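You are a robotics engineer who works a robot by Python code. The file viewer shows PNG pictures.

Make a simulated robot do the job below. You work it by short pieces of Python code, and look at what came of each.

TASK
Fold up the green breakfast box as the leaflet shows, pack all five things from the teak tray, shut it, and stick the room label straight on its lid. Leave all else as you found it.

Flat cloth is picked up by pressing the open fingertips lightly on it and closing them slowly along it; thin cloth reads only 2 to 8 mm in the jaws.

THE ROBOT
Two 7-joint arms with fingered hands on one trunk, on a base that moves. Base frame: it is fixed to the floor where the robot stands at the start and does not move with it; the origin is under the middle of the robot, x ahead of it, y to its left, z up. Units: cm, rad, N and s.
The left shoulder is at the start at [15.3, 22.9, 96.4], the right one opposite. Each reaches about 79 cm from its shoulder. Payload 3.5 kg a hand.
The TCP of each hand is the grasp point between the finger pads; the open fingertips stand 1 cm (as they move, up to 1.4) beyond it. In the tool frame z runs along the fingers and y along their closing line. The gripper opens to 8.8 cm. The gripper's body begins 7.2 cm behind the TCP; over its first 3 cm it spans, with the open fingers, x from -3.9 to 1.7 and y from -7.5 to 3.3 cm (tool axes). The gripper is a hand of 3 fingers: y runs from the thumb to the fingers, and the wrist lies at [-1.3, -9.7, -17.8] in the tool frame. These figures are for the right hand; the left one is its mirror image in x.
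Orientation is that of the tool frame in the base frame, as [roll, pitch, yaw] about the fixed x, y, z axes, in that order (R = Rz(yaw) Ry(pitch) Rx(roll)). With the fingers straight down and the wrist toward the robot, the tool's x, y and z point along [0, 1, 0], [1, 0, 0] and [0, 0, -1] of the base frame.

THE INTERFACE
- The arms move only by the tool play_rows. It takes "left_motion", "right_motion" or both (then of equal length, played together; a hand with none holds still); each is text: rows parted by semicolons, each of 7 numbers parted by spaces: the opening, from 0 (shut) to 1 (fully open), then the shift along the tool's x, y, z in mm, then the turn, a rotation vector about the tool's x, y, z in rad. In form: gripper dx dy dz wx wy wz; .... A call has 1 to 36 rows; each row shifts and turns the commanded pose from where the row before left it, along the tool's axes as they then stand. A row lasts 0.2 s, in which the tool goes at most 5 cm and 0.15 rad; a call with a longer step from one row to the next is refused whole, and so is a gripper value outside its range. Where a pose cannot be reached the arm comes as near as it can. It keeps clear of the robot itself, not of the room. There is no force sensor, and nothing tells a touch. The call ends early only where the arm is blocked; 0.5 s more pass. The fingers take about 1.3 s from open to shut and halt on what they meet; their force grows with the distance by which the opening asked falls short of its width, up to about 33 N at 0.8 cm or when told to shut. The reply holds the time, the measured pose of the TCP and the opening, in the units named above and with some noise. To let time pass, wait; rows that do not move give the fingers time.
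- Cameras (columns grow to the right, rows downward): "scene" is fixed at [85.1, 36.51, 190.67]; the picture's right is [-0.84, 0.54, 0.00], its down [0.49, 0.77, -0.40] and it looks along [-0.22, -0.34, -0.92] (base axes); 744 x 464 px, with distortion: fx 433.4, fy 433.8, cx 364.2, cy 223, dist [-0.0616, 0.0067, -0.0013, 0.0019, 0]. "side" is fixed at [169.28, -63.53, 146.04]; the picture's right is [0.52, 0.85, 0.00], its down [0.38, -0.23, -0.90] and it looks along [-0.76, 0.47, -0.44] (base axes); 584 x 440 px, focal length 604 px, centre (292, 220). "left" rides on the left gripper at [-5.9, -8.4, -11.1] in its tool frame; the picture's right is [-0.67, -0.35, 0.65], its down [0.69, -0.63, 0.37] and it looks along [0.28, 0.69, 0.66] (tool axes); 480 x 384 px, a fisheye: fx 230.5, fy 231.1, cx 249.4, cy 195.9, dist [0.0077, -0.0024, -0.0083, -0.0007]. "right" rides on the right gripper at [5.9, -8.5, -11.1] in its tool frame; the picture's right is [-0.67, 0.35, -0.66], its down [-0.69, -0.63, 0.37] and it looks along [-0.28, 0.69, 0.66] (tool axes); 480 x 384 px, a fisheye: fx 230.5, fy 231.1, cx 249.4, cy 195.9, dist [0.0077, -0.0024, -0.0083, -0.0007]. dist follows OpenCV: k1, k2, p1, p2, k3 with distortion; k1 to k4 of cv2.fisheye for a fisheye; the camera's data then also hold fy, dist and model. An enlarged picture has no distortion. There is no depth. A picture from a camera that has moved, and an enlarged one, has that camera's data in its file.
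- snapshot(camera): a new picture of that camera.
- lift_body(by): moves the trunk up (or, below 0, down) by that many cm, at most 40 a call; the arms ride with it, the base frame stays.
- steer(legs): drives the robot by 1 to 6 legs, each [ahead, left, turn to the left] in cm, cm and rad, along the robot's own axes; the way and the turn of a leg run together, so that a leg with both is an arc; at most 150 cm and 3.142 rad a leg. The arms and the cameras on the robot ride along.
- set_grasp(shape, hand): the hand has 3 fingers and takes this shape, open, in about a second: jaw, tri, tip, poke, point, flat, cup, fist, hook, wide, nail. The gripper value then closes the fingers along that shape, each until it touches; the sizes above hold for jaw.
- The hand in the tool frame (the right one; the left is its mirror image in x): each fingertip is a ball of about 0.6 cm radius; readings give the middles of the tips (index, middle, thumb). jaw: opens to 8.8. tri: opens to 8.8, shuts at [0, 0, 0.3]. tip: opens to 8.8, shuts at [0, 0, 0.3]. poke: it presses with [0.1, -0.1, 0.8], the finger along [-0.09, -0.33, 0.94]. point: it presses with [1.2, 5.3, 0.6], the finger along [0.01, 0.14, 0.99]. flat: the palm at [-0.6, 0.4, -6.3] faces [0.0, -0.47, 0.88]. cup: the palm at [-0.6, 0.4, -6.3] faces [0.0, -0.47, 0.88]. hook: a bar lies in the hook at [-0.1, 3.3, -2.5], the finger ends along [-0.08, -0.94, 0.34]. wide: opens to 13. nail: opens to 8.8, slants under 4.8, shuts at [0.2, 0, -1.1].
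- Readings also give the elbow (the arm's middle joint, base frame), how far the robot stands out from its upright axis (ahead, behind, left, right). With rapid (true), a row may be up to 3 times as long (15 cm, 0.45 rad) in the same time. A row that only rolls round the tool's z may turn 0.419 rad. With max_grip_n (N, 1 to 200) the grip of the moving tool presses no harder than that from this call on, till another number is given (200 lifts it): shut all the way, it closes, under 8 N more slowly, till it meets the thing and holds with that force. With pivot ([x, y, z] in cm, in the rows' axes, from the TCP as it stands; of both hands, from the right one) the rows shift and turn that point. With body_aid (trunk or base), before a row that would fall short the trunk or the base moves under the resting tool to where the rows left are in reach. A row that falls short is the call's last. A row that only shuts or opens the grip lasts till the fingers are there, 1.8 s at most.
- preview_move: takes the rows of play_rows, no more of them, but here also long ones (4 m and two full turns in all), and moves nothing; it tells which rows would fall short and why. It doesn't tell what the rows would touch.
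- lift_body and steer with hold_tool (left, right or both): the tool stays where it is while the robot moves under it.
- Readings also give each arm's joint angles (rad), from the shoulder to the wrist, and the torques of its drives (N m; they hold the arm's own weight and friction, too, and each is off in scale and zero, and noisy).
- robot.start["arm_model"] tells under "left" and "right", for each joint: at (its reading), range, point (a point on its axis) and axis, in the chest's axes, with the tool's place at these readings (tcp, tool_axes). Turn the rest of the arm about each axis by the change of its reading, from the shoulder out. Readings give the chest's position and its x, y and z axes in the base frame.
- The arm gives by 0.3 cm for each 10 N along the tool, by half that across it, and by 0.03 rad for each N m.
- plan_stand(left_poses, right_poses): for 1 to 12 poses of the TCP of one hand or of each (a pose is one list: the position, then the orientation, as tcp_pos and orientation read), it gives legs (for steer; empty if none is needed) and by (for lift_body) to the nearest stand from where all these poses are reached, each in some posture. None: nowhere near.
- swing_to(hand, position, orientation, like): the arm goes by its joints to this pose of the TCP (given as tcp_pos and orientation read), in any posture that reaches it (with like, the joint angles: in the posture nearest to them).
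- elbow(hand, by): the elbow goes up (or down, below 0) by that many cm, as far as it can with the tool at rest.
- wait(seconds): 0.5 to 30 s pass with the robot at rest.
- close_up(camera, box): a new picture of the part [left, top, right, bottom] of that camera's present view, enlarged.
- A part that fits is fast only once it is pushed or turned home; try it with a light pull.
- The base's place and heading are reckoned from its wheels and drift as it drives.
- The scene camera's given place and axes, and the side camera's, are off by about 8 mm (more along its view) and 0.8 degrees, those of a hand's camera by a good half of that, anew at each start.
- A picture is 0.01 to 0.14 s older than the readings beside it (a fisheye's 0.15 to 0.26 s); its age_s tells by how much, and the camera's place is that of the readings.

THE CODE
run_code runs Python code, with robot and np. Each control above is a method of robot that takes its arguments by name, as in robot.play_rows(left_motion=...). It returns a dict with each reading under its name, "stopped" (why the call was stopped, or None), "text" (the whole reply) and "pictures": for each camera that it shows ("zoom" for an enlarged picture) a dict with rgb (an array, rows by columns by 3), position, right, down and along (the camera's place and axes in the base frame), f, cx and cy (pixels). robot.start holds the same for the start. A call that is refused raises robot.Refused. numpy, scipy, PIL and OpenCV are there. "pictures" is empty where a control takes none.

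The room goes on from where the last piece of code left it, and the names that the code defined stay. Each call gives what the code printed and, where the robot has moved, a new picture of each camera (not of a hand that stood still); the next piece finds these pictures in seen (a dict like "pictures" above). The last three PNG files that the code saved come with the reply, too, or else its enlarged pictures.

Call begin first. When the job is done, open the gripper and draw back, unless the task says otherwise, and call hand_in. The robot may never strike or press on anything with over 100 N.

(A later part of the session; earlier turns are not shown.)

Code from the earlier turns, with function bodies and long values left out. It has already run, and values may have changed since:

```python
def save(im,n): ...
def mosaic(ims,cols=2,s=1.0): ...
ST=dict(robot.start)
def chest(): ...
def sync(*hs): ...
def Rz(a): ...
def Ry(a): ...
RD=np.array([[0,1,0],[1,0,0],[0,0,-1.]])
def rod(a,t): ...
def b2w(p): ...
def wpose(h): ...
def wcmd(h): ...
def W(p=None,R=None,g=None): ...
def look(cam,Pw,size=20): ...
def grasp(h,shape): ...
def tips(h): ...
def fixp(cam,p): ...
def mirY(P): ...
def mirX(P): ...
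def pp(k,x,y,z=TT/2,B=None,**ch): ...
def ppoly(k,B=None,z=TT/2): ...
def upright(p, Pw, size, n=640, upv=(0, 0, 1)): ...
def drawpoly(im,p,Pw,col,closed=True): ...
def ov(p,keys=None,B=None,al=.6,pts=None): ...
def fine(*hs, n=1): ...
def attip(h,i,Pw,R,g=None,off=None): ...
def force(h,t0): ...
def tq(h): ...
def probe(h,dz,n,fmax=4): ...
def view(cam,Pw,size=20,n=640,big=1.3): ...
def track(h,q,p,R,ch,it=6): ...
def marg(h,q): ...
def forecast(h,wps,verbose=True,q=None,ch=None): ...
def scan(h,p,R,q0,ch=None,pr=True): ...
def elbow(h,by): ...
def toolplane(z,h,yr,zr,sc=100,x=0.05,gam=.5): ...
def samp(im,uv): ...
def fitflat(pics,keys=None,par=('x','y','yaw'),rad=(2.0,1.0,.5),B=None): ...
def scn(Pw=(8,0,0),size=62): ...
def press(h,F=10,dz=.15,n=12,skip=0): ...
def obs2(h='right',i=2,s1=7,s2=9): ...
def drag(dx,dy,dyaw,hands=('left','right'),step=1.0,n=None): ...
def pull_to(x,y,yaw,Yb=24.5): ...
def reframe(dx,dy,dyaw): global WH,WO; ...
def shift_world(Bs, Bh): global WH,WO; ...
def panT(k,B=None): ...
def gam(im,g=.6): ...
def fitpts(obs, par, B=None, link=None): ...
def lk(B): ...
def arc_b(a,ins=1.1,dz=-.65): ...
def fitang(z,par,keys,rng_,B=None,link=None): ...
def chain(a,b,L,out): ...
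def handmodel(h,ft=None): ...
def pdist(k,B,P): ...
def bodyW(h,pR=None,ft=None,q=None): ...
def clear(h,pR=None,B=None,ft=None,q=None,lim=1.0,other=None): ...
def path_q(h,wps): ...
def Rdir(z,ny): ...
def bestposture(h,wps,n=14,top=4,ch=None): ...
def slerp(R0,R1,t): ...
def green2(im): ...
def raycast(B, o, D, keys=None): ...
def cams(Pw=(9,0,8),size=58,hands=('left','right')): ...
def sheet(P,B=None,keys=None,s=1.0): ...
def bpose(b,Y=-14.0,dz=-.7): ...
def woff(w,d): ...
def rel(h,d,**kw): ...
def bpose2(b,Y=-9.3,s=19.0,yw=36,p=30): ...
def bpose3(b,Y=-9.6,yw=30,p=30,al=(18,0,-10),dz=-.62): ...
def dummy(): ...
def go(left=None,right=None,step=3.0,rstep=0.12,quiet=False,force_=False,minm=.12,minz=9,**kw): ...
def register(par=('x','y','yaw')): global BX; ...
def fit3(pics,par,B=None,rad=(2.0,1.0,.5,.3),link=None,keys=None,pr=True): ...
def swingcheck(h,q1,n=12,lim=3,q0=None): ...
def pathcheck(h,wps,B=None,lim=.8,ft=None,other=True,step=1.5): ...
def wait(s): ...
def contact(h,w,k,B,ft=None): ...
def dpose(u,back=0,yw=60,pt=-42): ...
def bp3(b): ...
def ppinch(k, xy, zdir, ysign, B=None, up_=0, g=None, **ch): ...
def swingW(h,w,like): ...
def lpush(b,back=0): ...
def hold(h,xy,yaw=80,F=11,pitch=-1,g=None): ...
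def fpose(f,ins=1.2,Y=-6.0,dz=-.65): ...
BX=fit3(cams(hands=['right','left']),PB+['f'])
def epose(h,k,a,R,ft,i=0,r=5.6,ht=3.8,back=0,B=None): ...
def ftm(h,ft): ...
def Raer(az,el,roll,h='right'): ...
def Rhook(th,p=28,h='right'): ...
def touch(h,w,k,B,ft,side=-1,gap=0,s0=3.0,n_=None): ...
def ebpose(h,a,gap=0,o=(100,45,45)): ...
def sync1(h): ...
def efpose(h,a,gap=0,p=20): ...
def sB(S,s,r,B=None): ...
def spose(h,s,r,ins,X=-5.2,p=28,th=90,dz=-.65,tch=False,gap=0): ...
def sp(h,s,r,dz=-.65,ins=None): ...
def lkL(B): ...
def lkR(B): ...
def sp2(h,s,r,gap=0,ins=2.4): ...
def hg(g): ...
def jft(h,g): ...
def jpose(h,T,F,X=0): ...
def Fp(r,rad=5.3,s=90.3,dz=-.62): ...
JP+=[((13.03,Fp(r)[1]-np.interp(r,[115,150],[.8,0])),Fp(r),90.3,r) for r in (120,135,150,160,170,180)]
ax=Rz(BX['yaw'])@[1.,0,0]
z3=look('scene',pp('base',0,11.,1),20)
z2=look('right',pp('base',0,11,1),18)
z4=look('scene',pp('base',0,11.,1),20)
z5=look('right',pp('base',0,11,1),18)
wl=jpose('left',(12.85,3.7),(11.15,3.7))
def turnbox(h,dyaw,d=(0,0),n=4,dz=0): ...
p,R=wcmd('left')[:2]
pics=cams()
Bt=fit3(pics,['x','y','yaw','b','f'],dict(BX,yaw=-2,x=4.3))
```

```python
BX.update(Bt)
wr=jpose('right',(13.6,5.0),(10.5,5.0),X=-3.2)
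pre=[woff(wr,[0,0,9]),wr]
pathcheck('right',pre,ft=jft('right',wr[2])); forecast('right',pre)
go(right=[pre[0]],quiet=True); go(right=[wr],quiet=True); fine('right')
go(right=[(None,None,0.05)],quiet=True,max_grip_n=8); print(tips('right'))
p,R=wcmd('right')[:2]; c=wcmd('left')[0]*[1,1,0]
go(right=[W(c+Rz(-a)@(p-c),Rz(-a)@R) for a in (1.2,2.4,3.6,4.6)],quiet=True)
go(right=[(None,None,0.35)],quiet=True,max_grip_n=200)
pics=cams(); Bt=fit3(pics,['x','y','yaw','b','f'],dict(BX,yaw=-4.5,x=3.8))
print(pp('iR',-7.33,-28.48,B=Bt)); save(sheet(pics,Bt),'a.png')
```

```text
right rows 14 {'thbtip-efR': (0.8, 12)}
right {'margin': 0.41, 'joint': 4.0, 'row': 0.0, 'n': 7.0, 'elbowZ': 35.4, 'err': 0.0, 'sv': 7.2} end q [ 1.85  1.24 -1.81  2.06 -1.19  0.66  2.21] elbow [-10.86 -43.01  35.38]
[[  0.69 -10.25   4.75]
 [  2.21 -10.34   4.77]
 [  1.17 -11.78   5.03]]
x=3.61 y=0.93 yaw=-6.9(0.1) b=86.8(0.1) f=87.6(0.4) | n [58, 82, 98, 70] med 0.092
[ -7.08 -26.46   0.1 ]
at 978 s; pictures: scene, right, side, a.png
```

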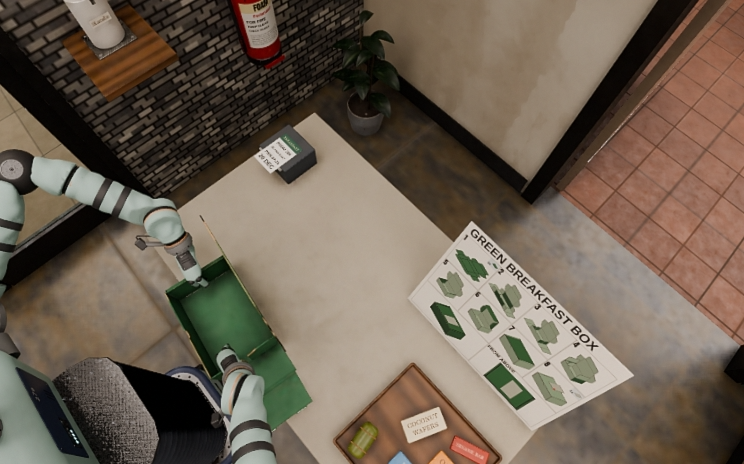

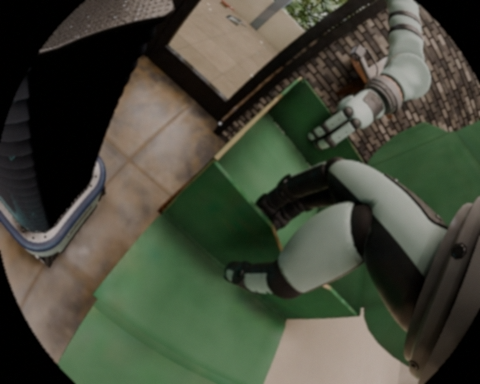

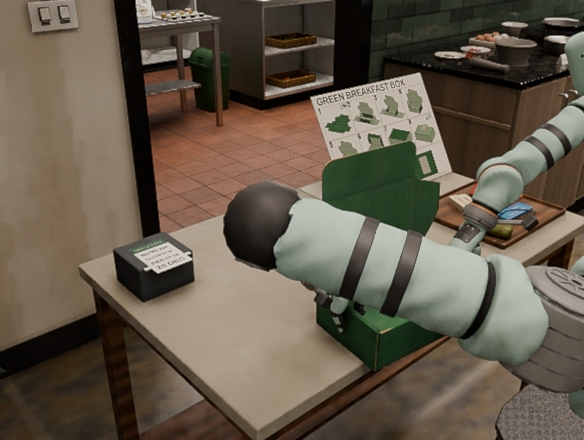

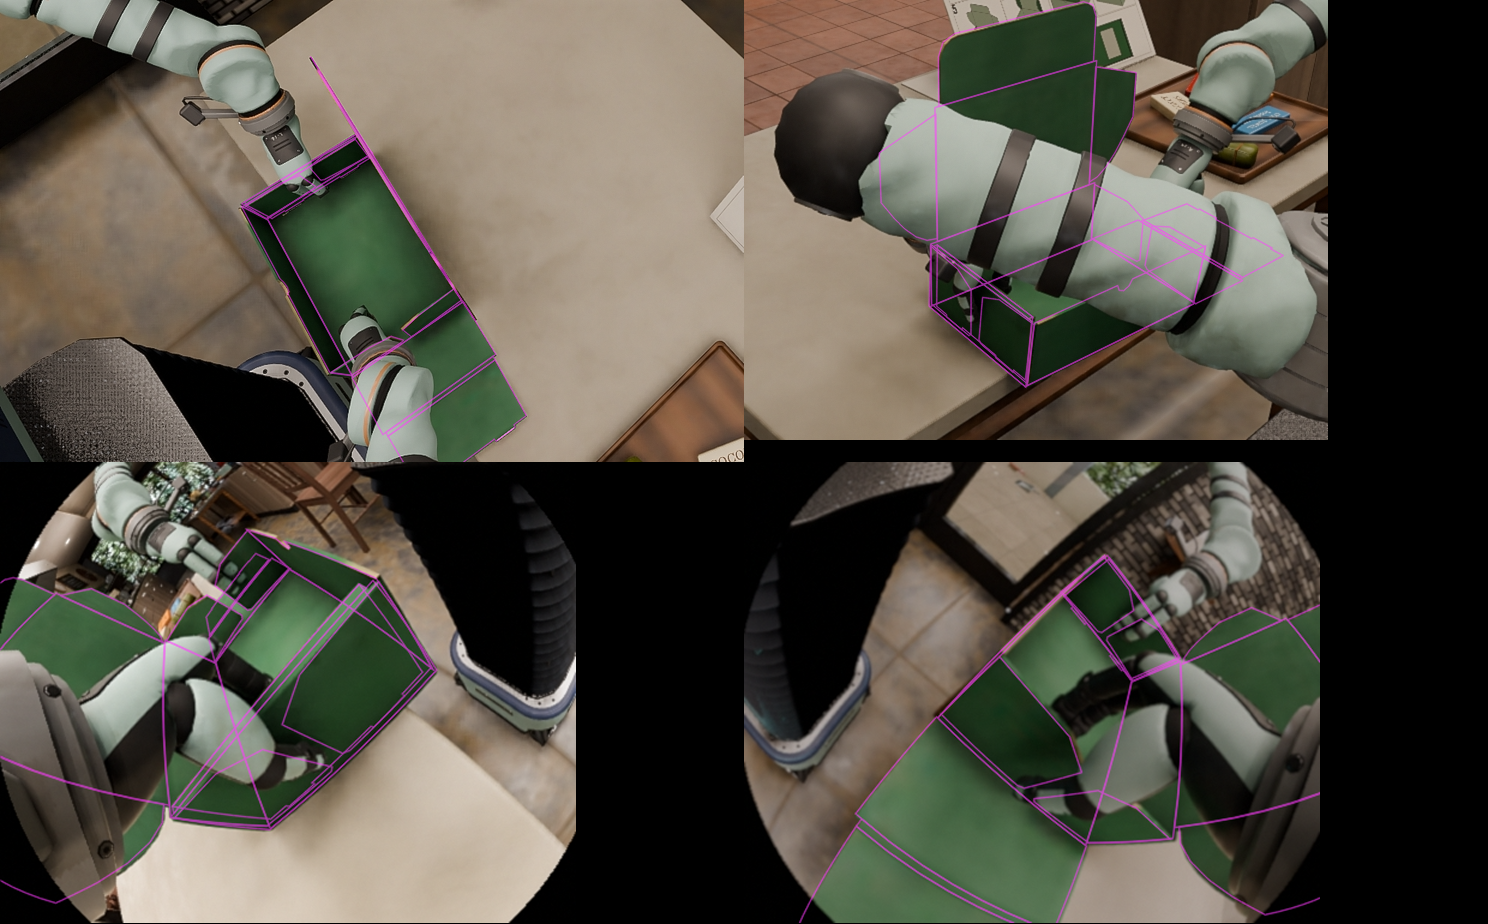

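```python
BX.update(Bt)
p,R=wcmd('left')[:2]
go(left=[W(p,R,.35)],quiet=True,max_grip_n=200)
go(left=[W(p+[0,0,9.5],R)],quiet=True)
Rh=Rz(BX['yaw'])@Rz(-80)@Ry(-1)@RD; Ph=pp('base',0.6,6.0)*[1,1,0]
go(left=[W(Ph+[0,0,13],Rh,.6)],quiet=True)
pathcheck('left',[W(Ph+[0,0,1.3],Rh)],lim=1.2)
hold('left',(0.6,6.0),80,12)
p,R=wcmd('right')[:2]
go(right=[W(p+[0,0,7],R),W(np.array([1,-25,16.]),R)],quiet=True)
grasp('right','hook'); sync('right')
pics=cams(); Bt=fit3(pics,['x','y','yaw','b','f'],BX); BX.update(Bt)
def sp(h,s,r,dz=-.65,ins=None,X0=-4.3):
    t=s+r*.5
    return spose(h,s,r,np.interp(t,[0,20,45,70],[1.2,1.55,2.1,2.6]) if ins is None else ins,X=np.interp(t,[0,15,70],[X0,X0,-3]),p=np.interp(t,[0,25,90],[28,28,18]),th=np.interp(t,[0,20,70],[78,78,90]),dz=dz)
w0=sp('right',0,0,dz=-1.0); wpre=woff(w0,[2,-3,13])
wps=[wpre,woff(w0,[0,-3.0,6]),woff(w0,[0,-3.0,0]),w0]+[sp('right',s,r) for s,r in ((10,5),(20,10),(35,15),(50,18),(65,20),(80,20))]+[sp2('right',90,r) for r in (30,60,90,120,140)]
rs_=bestposture('right',wps)
for t in rs_[:2]: swingcheck('right',t[1],lim=4)
print(clear('right',w0,None,None,None,1.0))
save(sheet(pics,Bt),'a.png')
```

```text
left rows 8 {'thb-pL': (0.7, 5), 'thb-iL': (0.7, 5), 'idxtip-base': (0.3, 7), 'midtip-base': (0.2, 7), 'thbtip-base': (0.2, 7), 'thb-efL': (1.2, 7), 'idxtip-table': (0.5, 7), 'midtip-table': (0.4, 7), 'thbtip-table': (0.4, 7)}
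left press [-0.36 -0.63 12.39] cmd z 0.35 tips z [0.85 0.81 0.91]
right hook [[0.66, 2.73, -1.39], [-0.85, 3.22, -0.85], [3.97, 4.18, -3.62]] 3.98
x=3.56 y=1.05 yaw=-6.8(0.1) b=86.9(0.1) f=88.3(0.3) | n [68, 91, 65, 116] med 0.101
  start [ 2.61 -0.31  2.52  2.23  0.86  1.25 -2.71] end [ 2.93 -0.92  2.94  1.8   0.8   1.55 -2.13] margin -0.52 elbowZ 31 sv 8.6
  start [-1.1   2.31  1.36  2.1  -1.87  1.73 -0.78] end [-1.12  3.19  1.4   1.68 -1.87  1.78 -0.56] margin -0.63 elbowZ 34 sv 11.2
  start [-0.6   2.42  0.79  2.11 -1.58  1.43 -0.74] end [-0.83  3.29  1.06  1.68 -1.42  1.42 -0.54] margin -0.72 elbowZ 41 sv 9.0
swing tcp range [-51.77 -54.94  12.21] [ 0.59  0.77 56.78] {}
swing tcp range [ -1.61 -38.55  12.21] [  0.75 -25.01  16.73] {}
{'idx-iR': -0.0, 'idxtip-iR': 0.2, 'mid-iR': 0.3, 'midtip-iR': 1.0, 'thb-iR': 0.9}
at 993 s; pictures: scene, right, left, side, a.png
```

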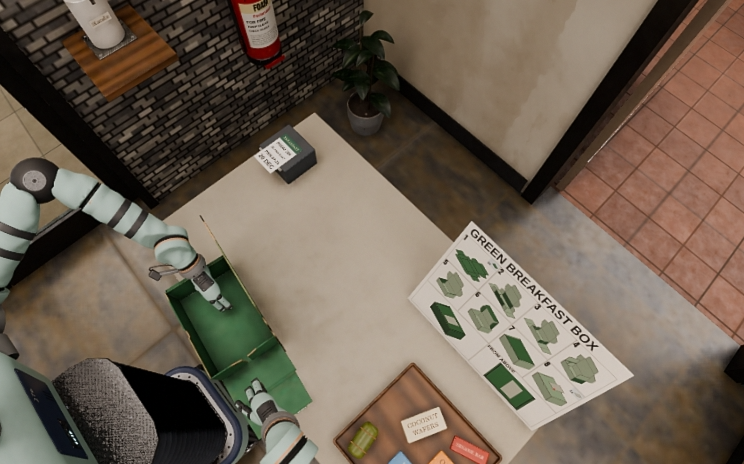

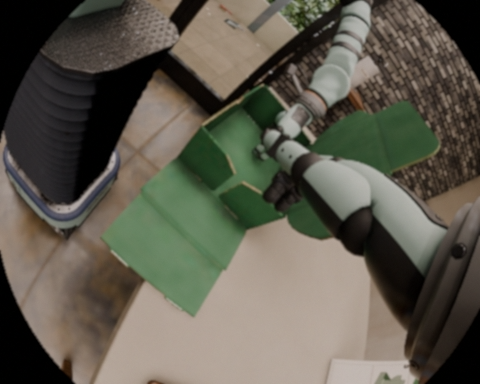

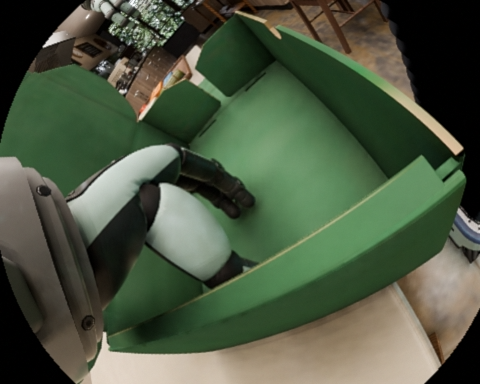

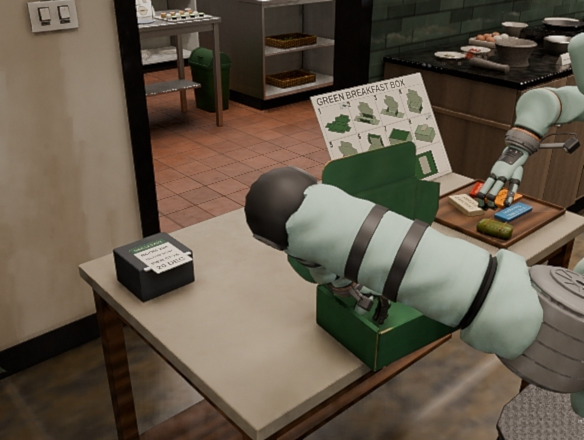

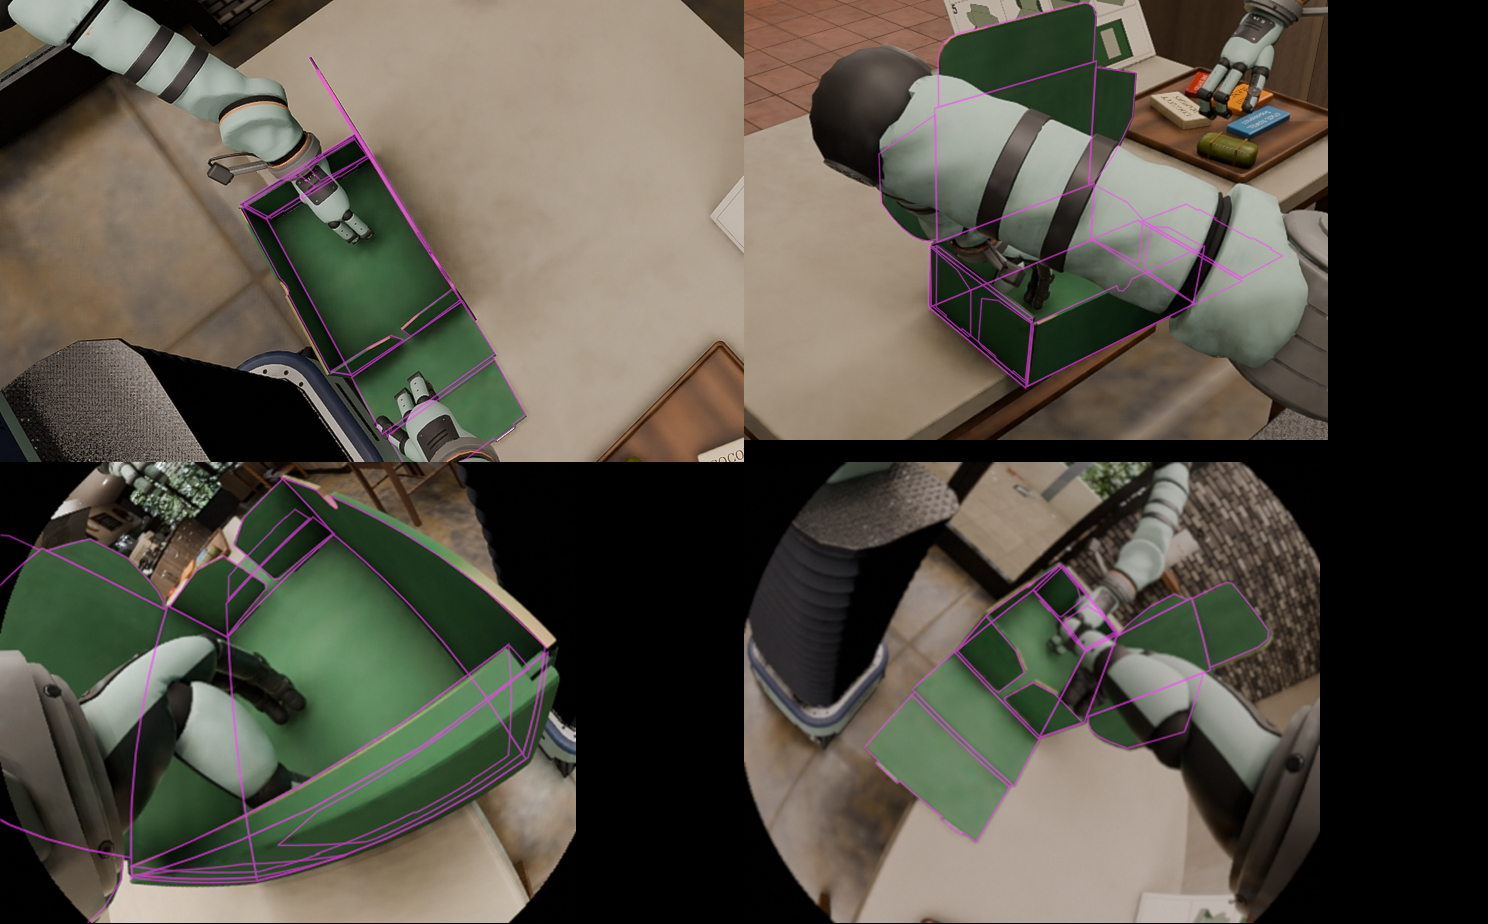

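```python
qs=np.array([2.1,1.0,-1.9,2.3,-1.7,1.4,-0.2])
q0=track('right',qs,w0[0],w0[1],chest())[0]; print(q0,marg('right',q0))
for d in ([2,-3,13],[2,-1,10],[3,0,9],[0,-3,6],[0,-3,0]):
    w=woff(w0,d); q=q0.copy()
    for t in np.linspace(0,1,5): q,e,P,sv=track('right',q,w0[0]*(1-t)+w[0]*t,w0[1],chest())
    print(d,q,marg('right',q),b2w(P[3]))
print(ST['right_joint angles'])
print([j['range'] for j in robot.start['arm_model']['right']['joints']] if 'joints' in robot.start['arm_model']['right'] else robot.start['arm_model']['right'].keys())
dummy()
```

```text
[ 1.96  1.23 -2.15  2.27 -2.03  1.22 -0.21] (np.float64(0.24588899765942562), 4)
[2, -3, 13] [ 2.32  1.47 -2.15  2.25 -1.78  1.54 -0.66] (np.float64(0.2674156373987495), 4) [-18.91 -45.68  43.7 ]
[2, -1, 10] [ 2.23  1.38 -2.12  2.25 -1.8   1.44 -0.53] (np.float64(0.2586537106781579), 4) [-16.22 -44.25  42.95]
[3, 0, 9] [ 2.19  1.32 -2.1   2.21 -1.8   1.41 -0.5 ] (np.float64(0.29923239537391266), 4) [-14.68 -43.17  42.59]
[0, -3, 6] [ 2.14  1.42 -2.18  2.32 -1.92  1.35 -0.45] (np.float64(0.19543836607701692), 4) [-16.76 -45.61  41.15]
[0, -3, 0] [ 1.97  1.32 -2.2   2.26 -2.04  1.2  -0.3 ] (np.float64(0.24862075736445943), 4) [-13.81 -44.56  38.21]
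[1.958, 1.689, -1.758, 2.016, -1.059, 1.136, 1.775]
dict_keys(['at', 'range', 'point', 'axis', 'slides', 'tcp', 'tool_axes'])
at 993 s; pictures: a.png
```

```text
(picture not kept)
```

```python
q1=np.array([2.32,1.47,-2.15,2.25,-1.78,1.54,-0.66]); swingcheck('right',q1,lim=4)
swingW('right',wpre,list(q1))
forecast('right',wps[1:]); pathcheck('right',wps[1:4])
go(right=wps[1:3],quiet=True); fine('right'); go(right=w0,quiet=True); print(tips('right'))
go(right=[sp('right',s,r) for s,r in ((0,0),(5,3),(10,5),(20,10),(28,13),(35,15))],quiet=True)
pics=cams()
Bt=fit3(pics,['x','y','yaw','b','sR','iR'],sB('R',35,15),link=lkR)
save(sheet(pics,Bt),'a.png')
```

```text
swing tcp range [ -1.92 -25.68  11.96] [  0.59 -25.01  16.14] {}
right swing None [ -1.71 -25.32  12.27] [ 2.29  1.51 -2.06  2.27 -1.81  1.6  -0.67] elbow [-19.   -46.25  42.94]
right {'margin': 0.18, 'joint': 4.0, 'row': 2.0, 'n': 24.0, 'elbowZ': 37.1, 'err': 0.0, 'sv': 10.3} end q [ 2.14  0.55 -1.87  1.84 -1.71  1.58 -0.37] elbow [ -4.36 -22.63  40.02]
right rows 11 {'idxtip-iR': (0.2, 9), 'midtip-iR': (0.4, 7), 'idx-iR': (-0.0, 10), 'mid-iR': (0.3, 10)}
[[ -3.97 -25.39  -0.85]
 [ -5.47 -24.95  -1.48]
 [ -1.43 -28.58   0.32]]
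x=3.25 y=1.08 yaw=-5.9(0.1) b=87.3(0.1) sR=31.8(1.1) iR=10.6(1.0) | n [97, 97, 69, 36] med 0.121
at 999 s; pictures: scene, right, left, side, a.png
```

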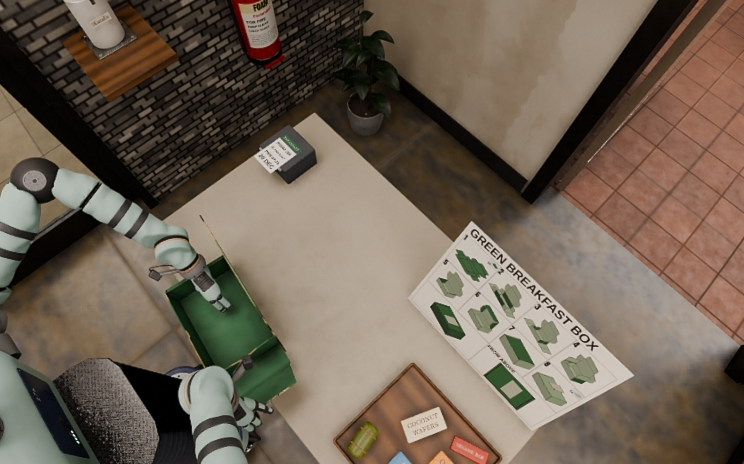

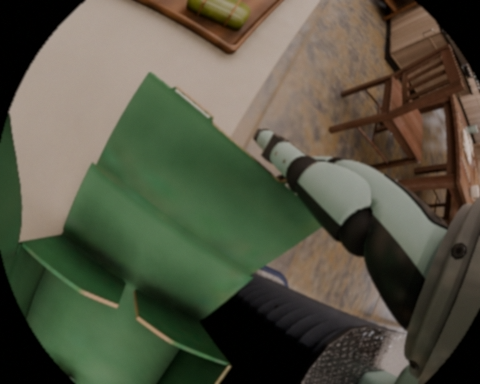

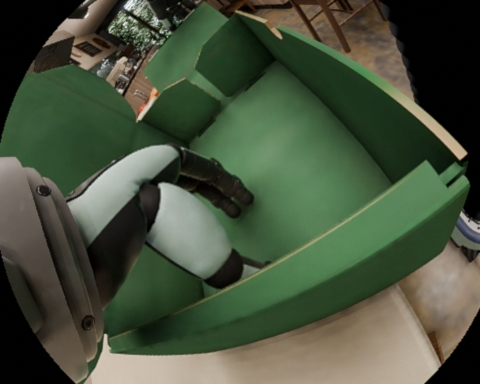

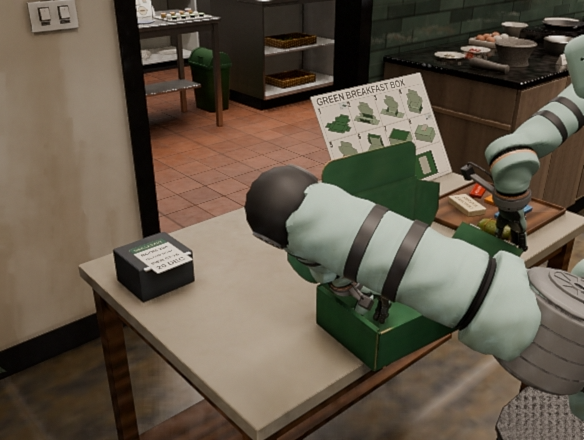

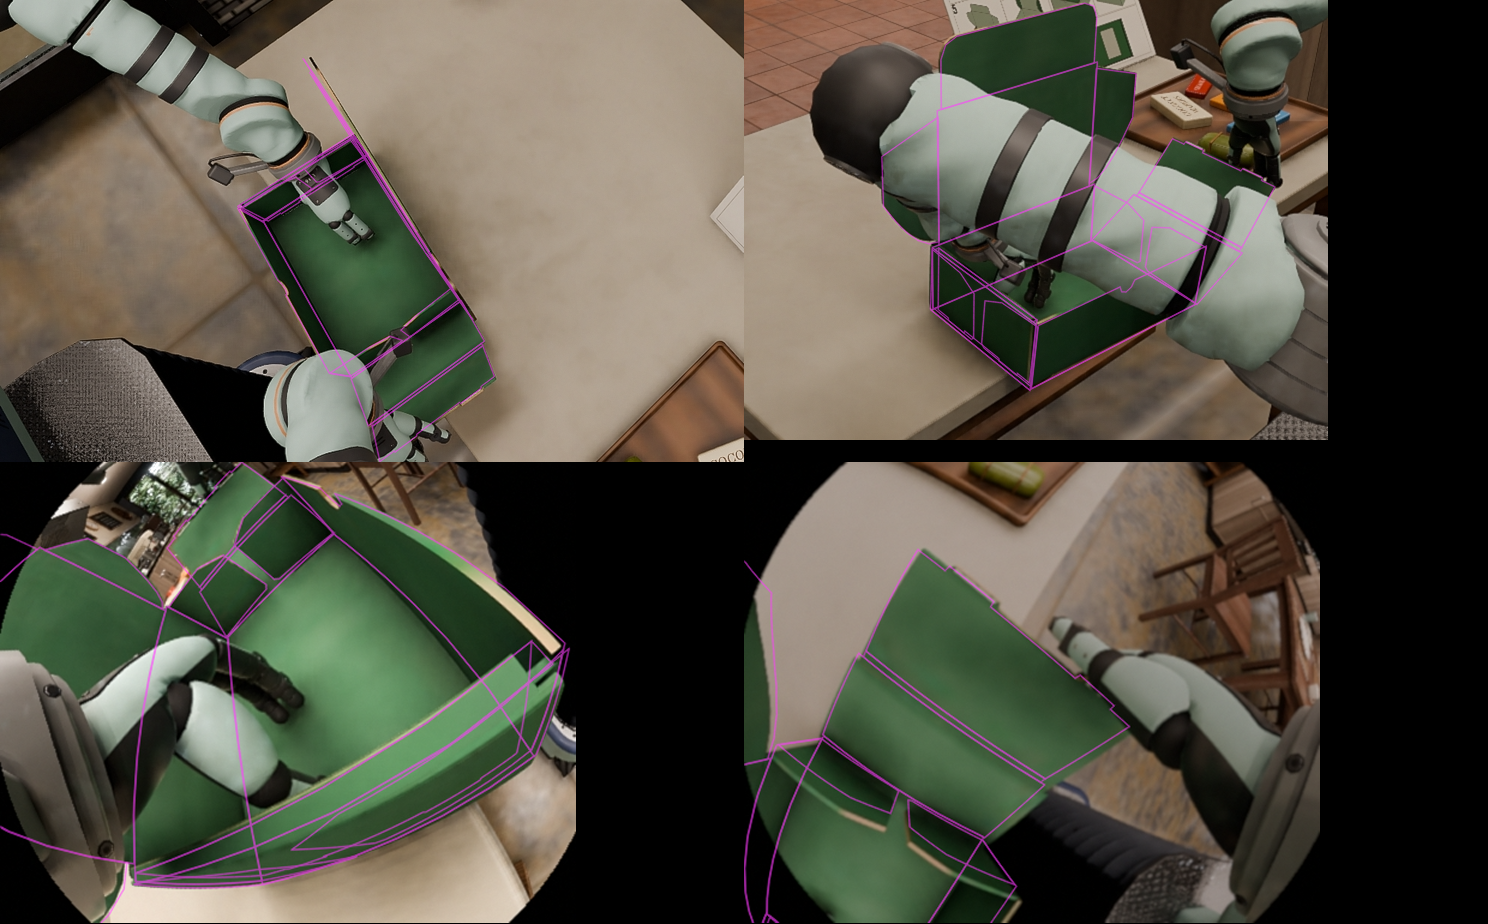

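```python
go(right=[sp('right',s,r) for s,r in ((42,17),(50,18),(58,18),(66,18),(74,18),(80,18))],quiet=True)
pics=cams()
Bt=fit3(pics,['x','y','yaw','b','f','sR','iR'],sB('R',80,18),link=lkR,rad=(1,.5,.3))
save(sheet(pics,Bt),'a.png')
```

```text
x=3.12 y=1.01 yaw=-5.8(0.1) b=86.8(0.2) f=89.9(0.4) sR=81.2(0.6) iR=8.7(0.6) | n [69, 98, 54, 38] med 0.092
at 1001 s; pictures: scene, right, side, a.png
```

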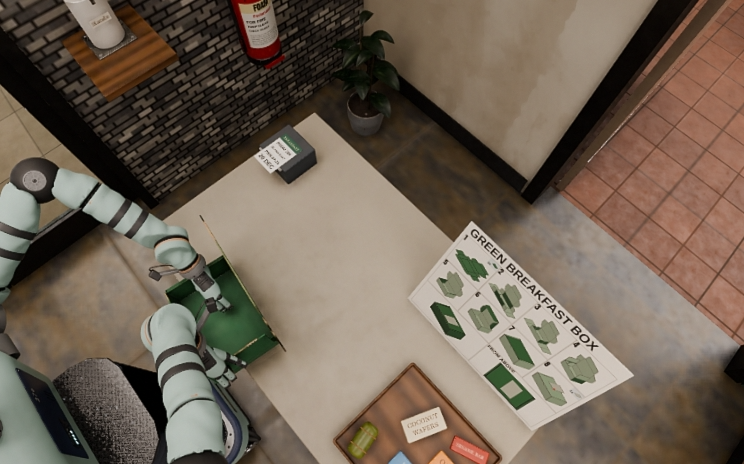

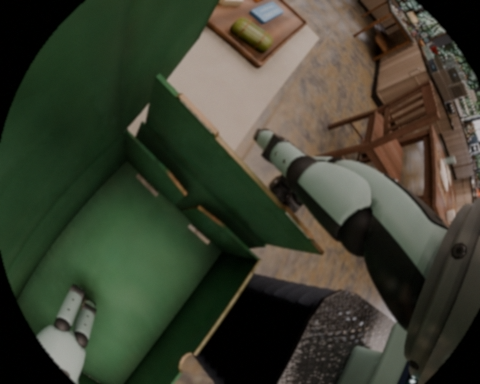

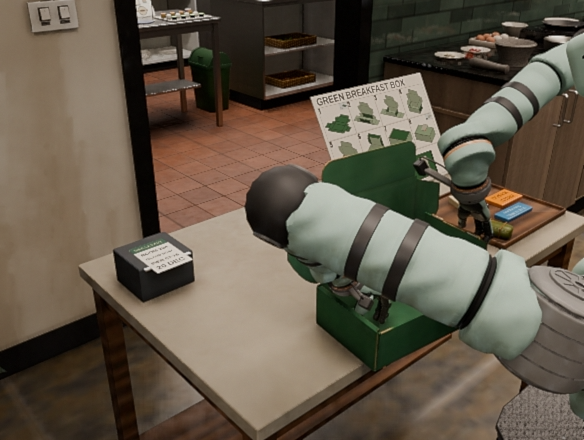

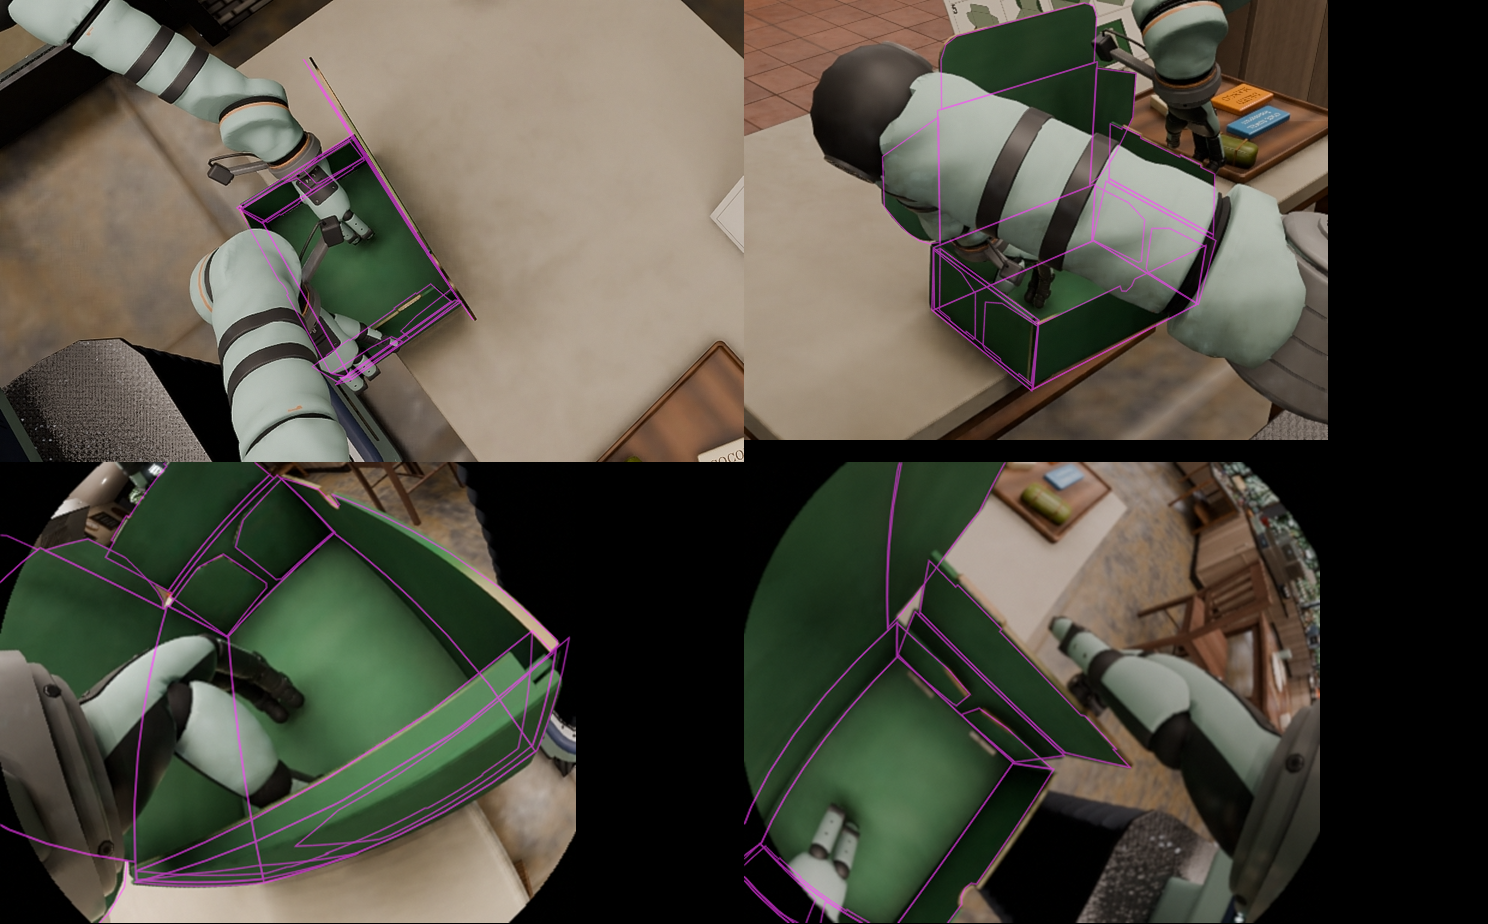

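```python
Bt=fit3(pics,['x','y','yaw','f','sR','iR'],sB('R',80,18),link=lkR,rad=(1,.5,.3),keys=['base','f','sL','sR','iR'])
go(right=[sp2('right',s,r) for s,r in ((88,20),(91,30),(91,42),(91,55))],quiet=True)
go(right=[sp2('right',90.3,r,ins=np.interp(r,[70,140],[2.4,1.2])) for r in (65,78,90)],quiet=True)
pics=cams()
Bt=fit3(pics[1:],['x','y','yaw','b','f'],sB('R',90.3,90),rad=(1,.5,.3))
save(sheet(pics,sB('R',90.3,90)),'a.png')
```

```text
x=3.54 y=0.96 yaw=-7.0(0.1) f=87.9(0.4) sR=80.4(0.5) iR=9.4(0.5) | n [46, 59, 45, 30] med 0.078
x=3.61 y=1.00 yaw=-6.7(0.2) b=88.1(0.2) f=85.2(0.5) | n [82, 55, 25] med 0.064
at 1004 s; pictures: scene, right, side, a.png
```

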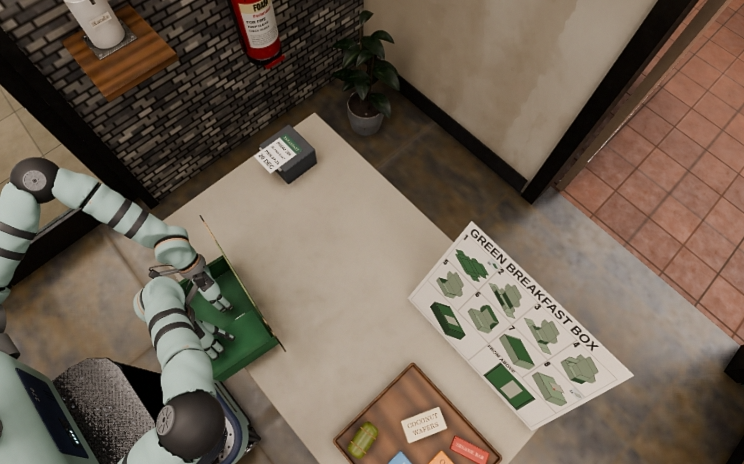

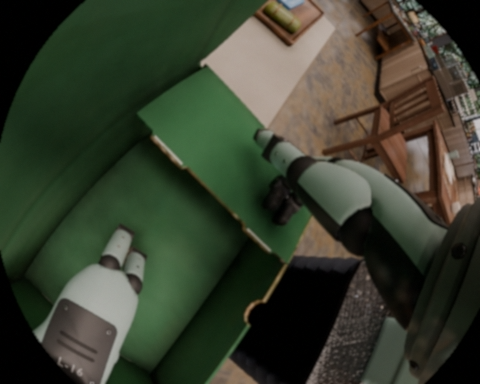

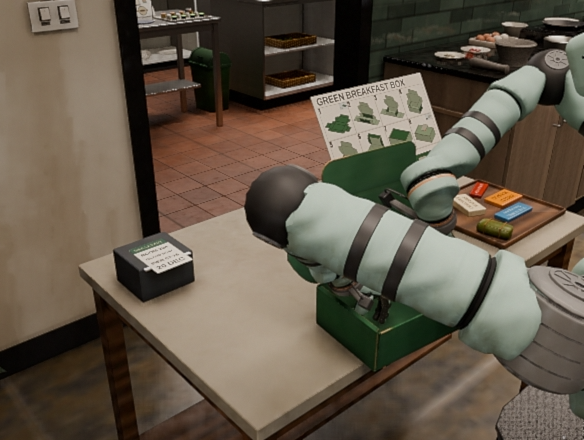

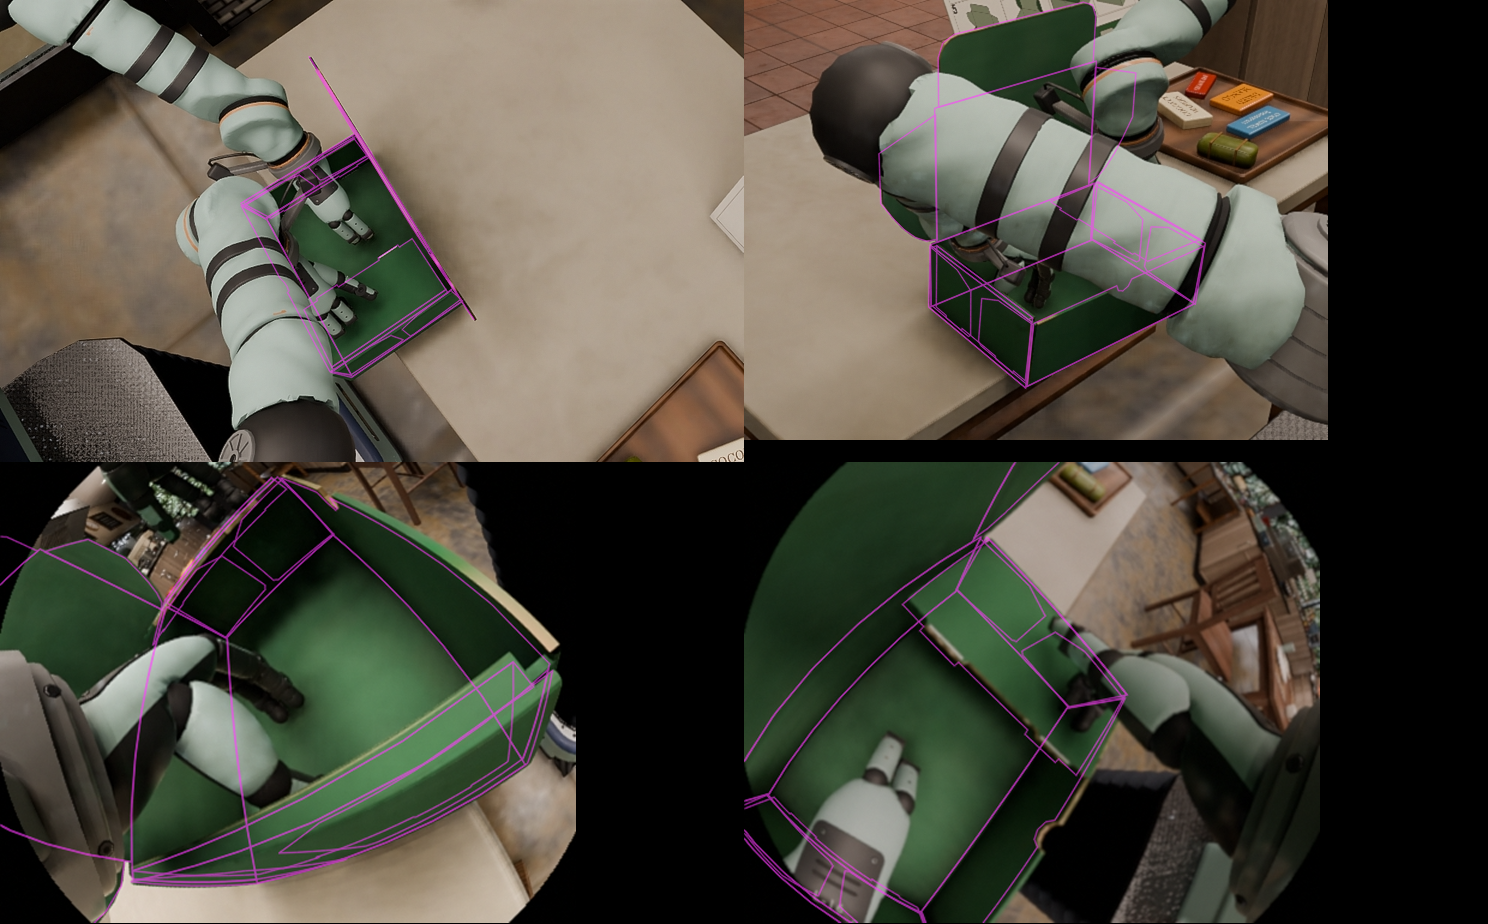

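```python
oth=bodyW('left',None,None,np.array(ST['left_joint angles']))
ws=[sp2('right',90.3,r,ins=np.interp(r,[70,140],[2.4,1.2])) for r in (100,110,120,128,136,143)]
o=pathcheck('right',ws,B=sB('R',90.3,180),lim=2.5)
assert min([v[0] for k,v in o.items() if 'other' in k],default=9)>0.8
go(right=ws,quiet=True)
pics=cams()
wait(30)
go(right=[sp2('right',90.3,r,ins=np.interp(r,[70,140],[2.4,1.2])) for r in (130,115,100,85,70)],quiet=True)
p,R=wcmd('right')[:2]
go(right=[W(p+[0,-1,5],R),W(np.array([2,-19,17.]),R)],quiet=True)
pics2=cams()
Bt=fit3(pics2,['x','y','yaw','f','sR','iR'],sB('R',66,112),link=lkR,keys=['base','f','sL','sR','iR'])
save(mosaic([ov(pics[2],None,sB('R',90.3,143)),ov(pics2[2],None,Bt),ov(pics2[0],None,Bt),ov(pics2[3],None,Bt)],2,1.),'a.png')
```

```text
right rows 6 {'idx-pR': (2.2, 2), 'idx-iR': (1.9, 5), 'mid-pR': (2.4, 2), 'mid-iR': (2.1, 5), 'palm-f': (2.4, 5), 'idx-efR': (2.3, 5), 'mid-efR': (2.5, 5), 'idx-sR': (2.4, 5)}
x=3.48 y=0.99 yaw=-7.3(0.2) f=86.0(0.5) sR=66.6(0.4) iR=58.9(14.5) | n [44, 51, 45, 17] med 0.089
at 1039 s; pictures: scene, right, side, a.png
```

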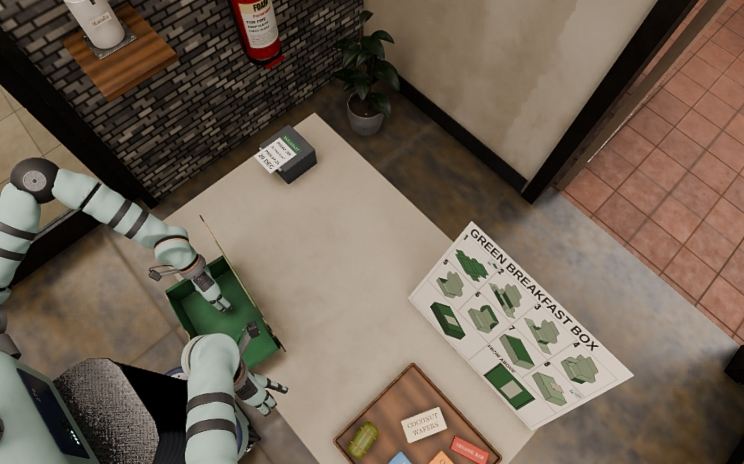

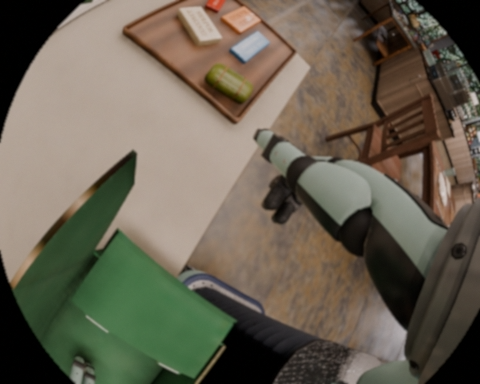

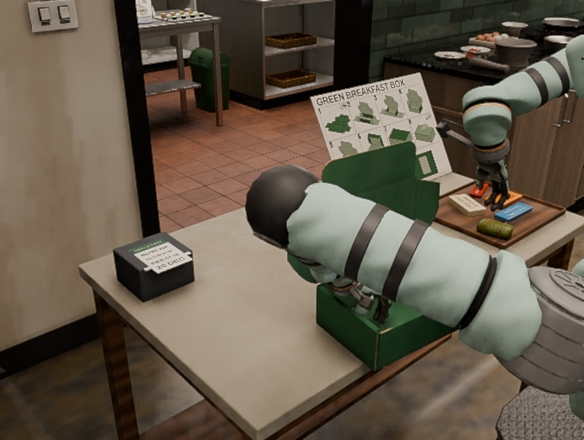

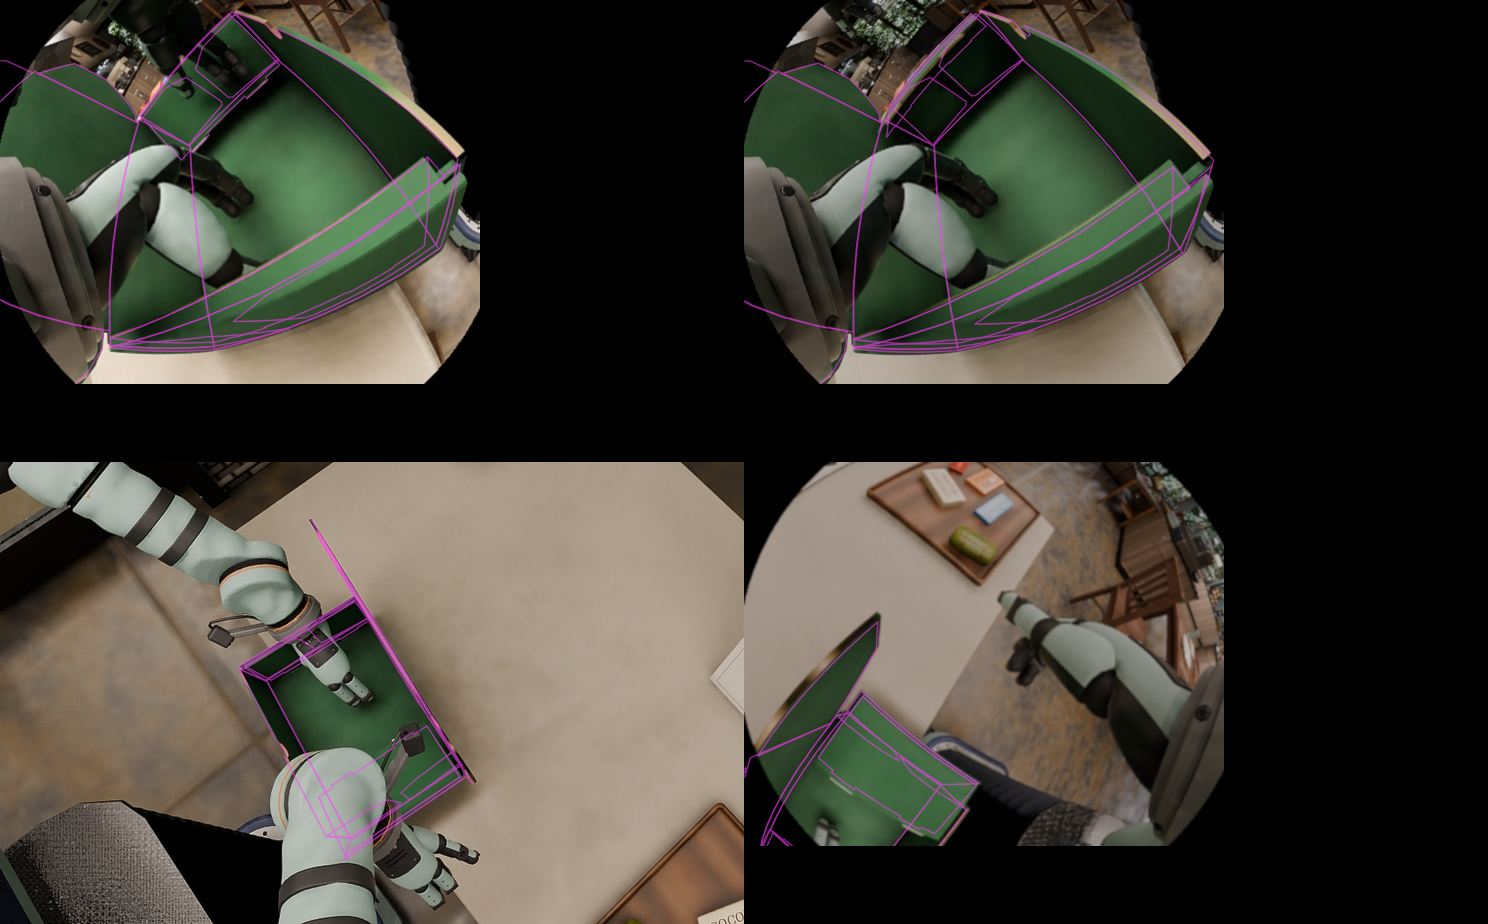

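```python
BX.update(sB('R',66,108))
p,R=wcmd('right')[:2]
go(right=[W(np.array([1,-20,19.]),R)],quiet=True)
grasp('right','jaw'); sync('right')
JR=JP[:8]+[((13.03,3.5),(9.0,3.5),90.3,157)]
wps=[jpose('right',T,F) for T,F,s,r in JR]
wpre=woff(wps[0],[0,-5,6])
q1=track('right',np.array([1.45,1.6,-1.4,1.96,-.35,.9,1.3]),wpre[0],wpre[1],chest())[0]; print(q1); swingcheck('right',q1,lim=3)
swingW('right',wpre,list(q1))
forecast('right',wps)
go(right=wps[:1],quiet=True); fine('right')
go(right=wps[1:4],quiet=True,step=1.5)
go(right=wps[4:],quiet=True,step=1.5)
print(tips('right'),ST['right_gripper_width'],wpose('right')[0]-wcmd('right')[0])
z3=look('scene',pp('base',0,-11.,1),24); z2=look('left',pp('base',0,-11,2),20)
save(mosaic([gam(z3['rgb']),gam(z2['rgb'])],2,1.2),'a.png')
```

```text
right jaw [[0.44, 4.91, 0.24], [-0.9, 4.93, 0.32], [0.64, -4.62, 0.34]] 8.36
[ 1.47  1.66 -1.37  2.01 -0.32  0.87  1.32]
swing tcp range [ -1.23 -19.89  15.68] [  1.94 -14.83  19.25] {}
right swing None [  1.93 -17.79  18.58] [ 1.53  1.69 -1.41  2.04 -0.3   0.86  1.32] elbow [-22.66 -50.68  35.03]
right {'margin': 0.28, 'joint': 3.0, 'row': 13.0, 'n': 15.0, 'elbowZ': 29.2, 'err': 0.0, 'sv': 8.2} end q [ 2.18  1.04 -2.28  2.02 -0.55  0.29  1.96] elbow [ -8.98 -37.16  41.27]
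[[  1.99  -8.13   3.98]
 [  3.36  -8.14   4.05]
 [  2.13 -11.08   4.11]] 2.26 [0.04 0.27 0.5 ]
at 1048 s; pictures: scene, right, side, a.png
```

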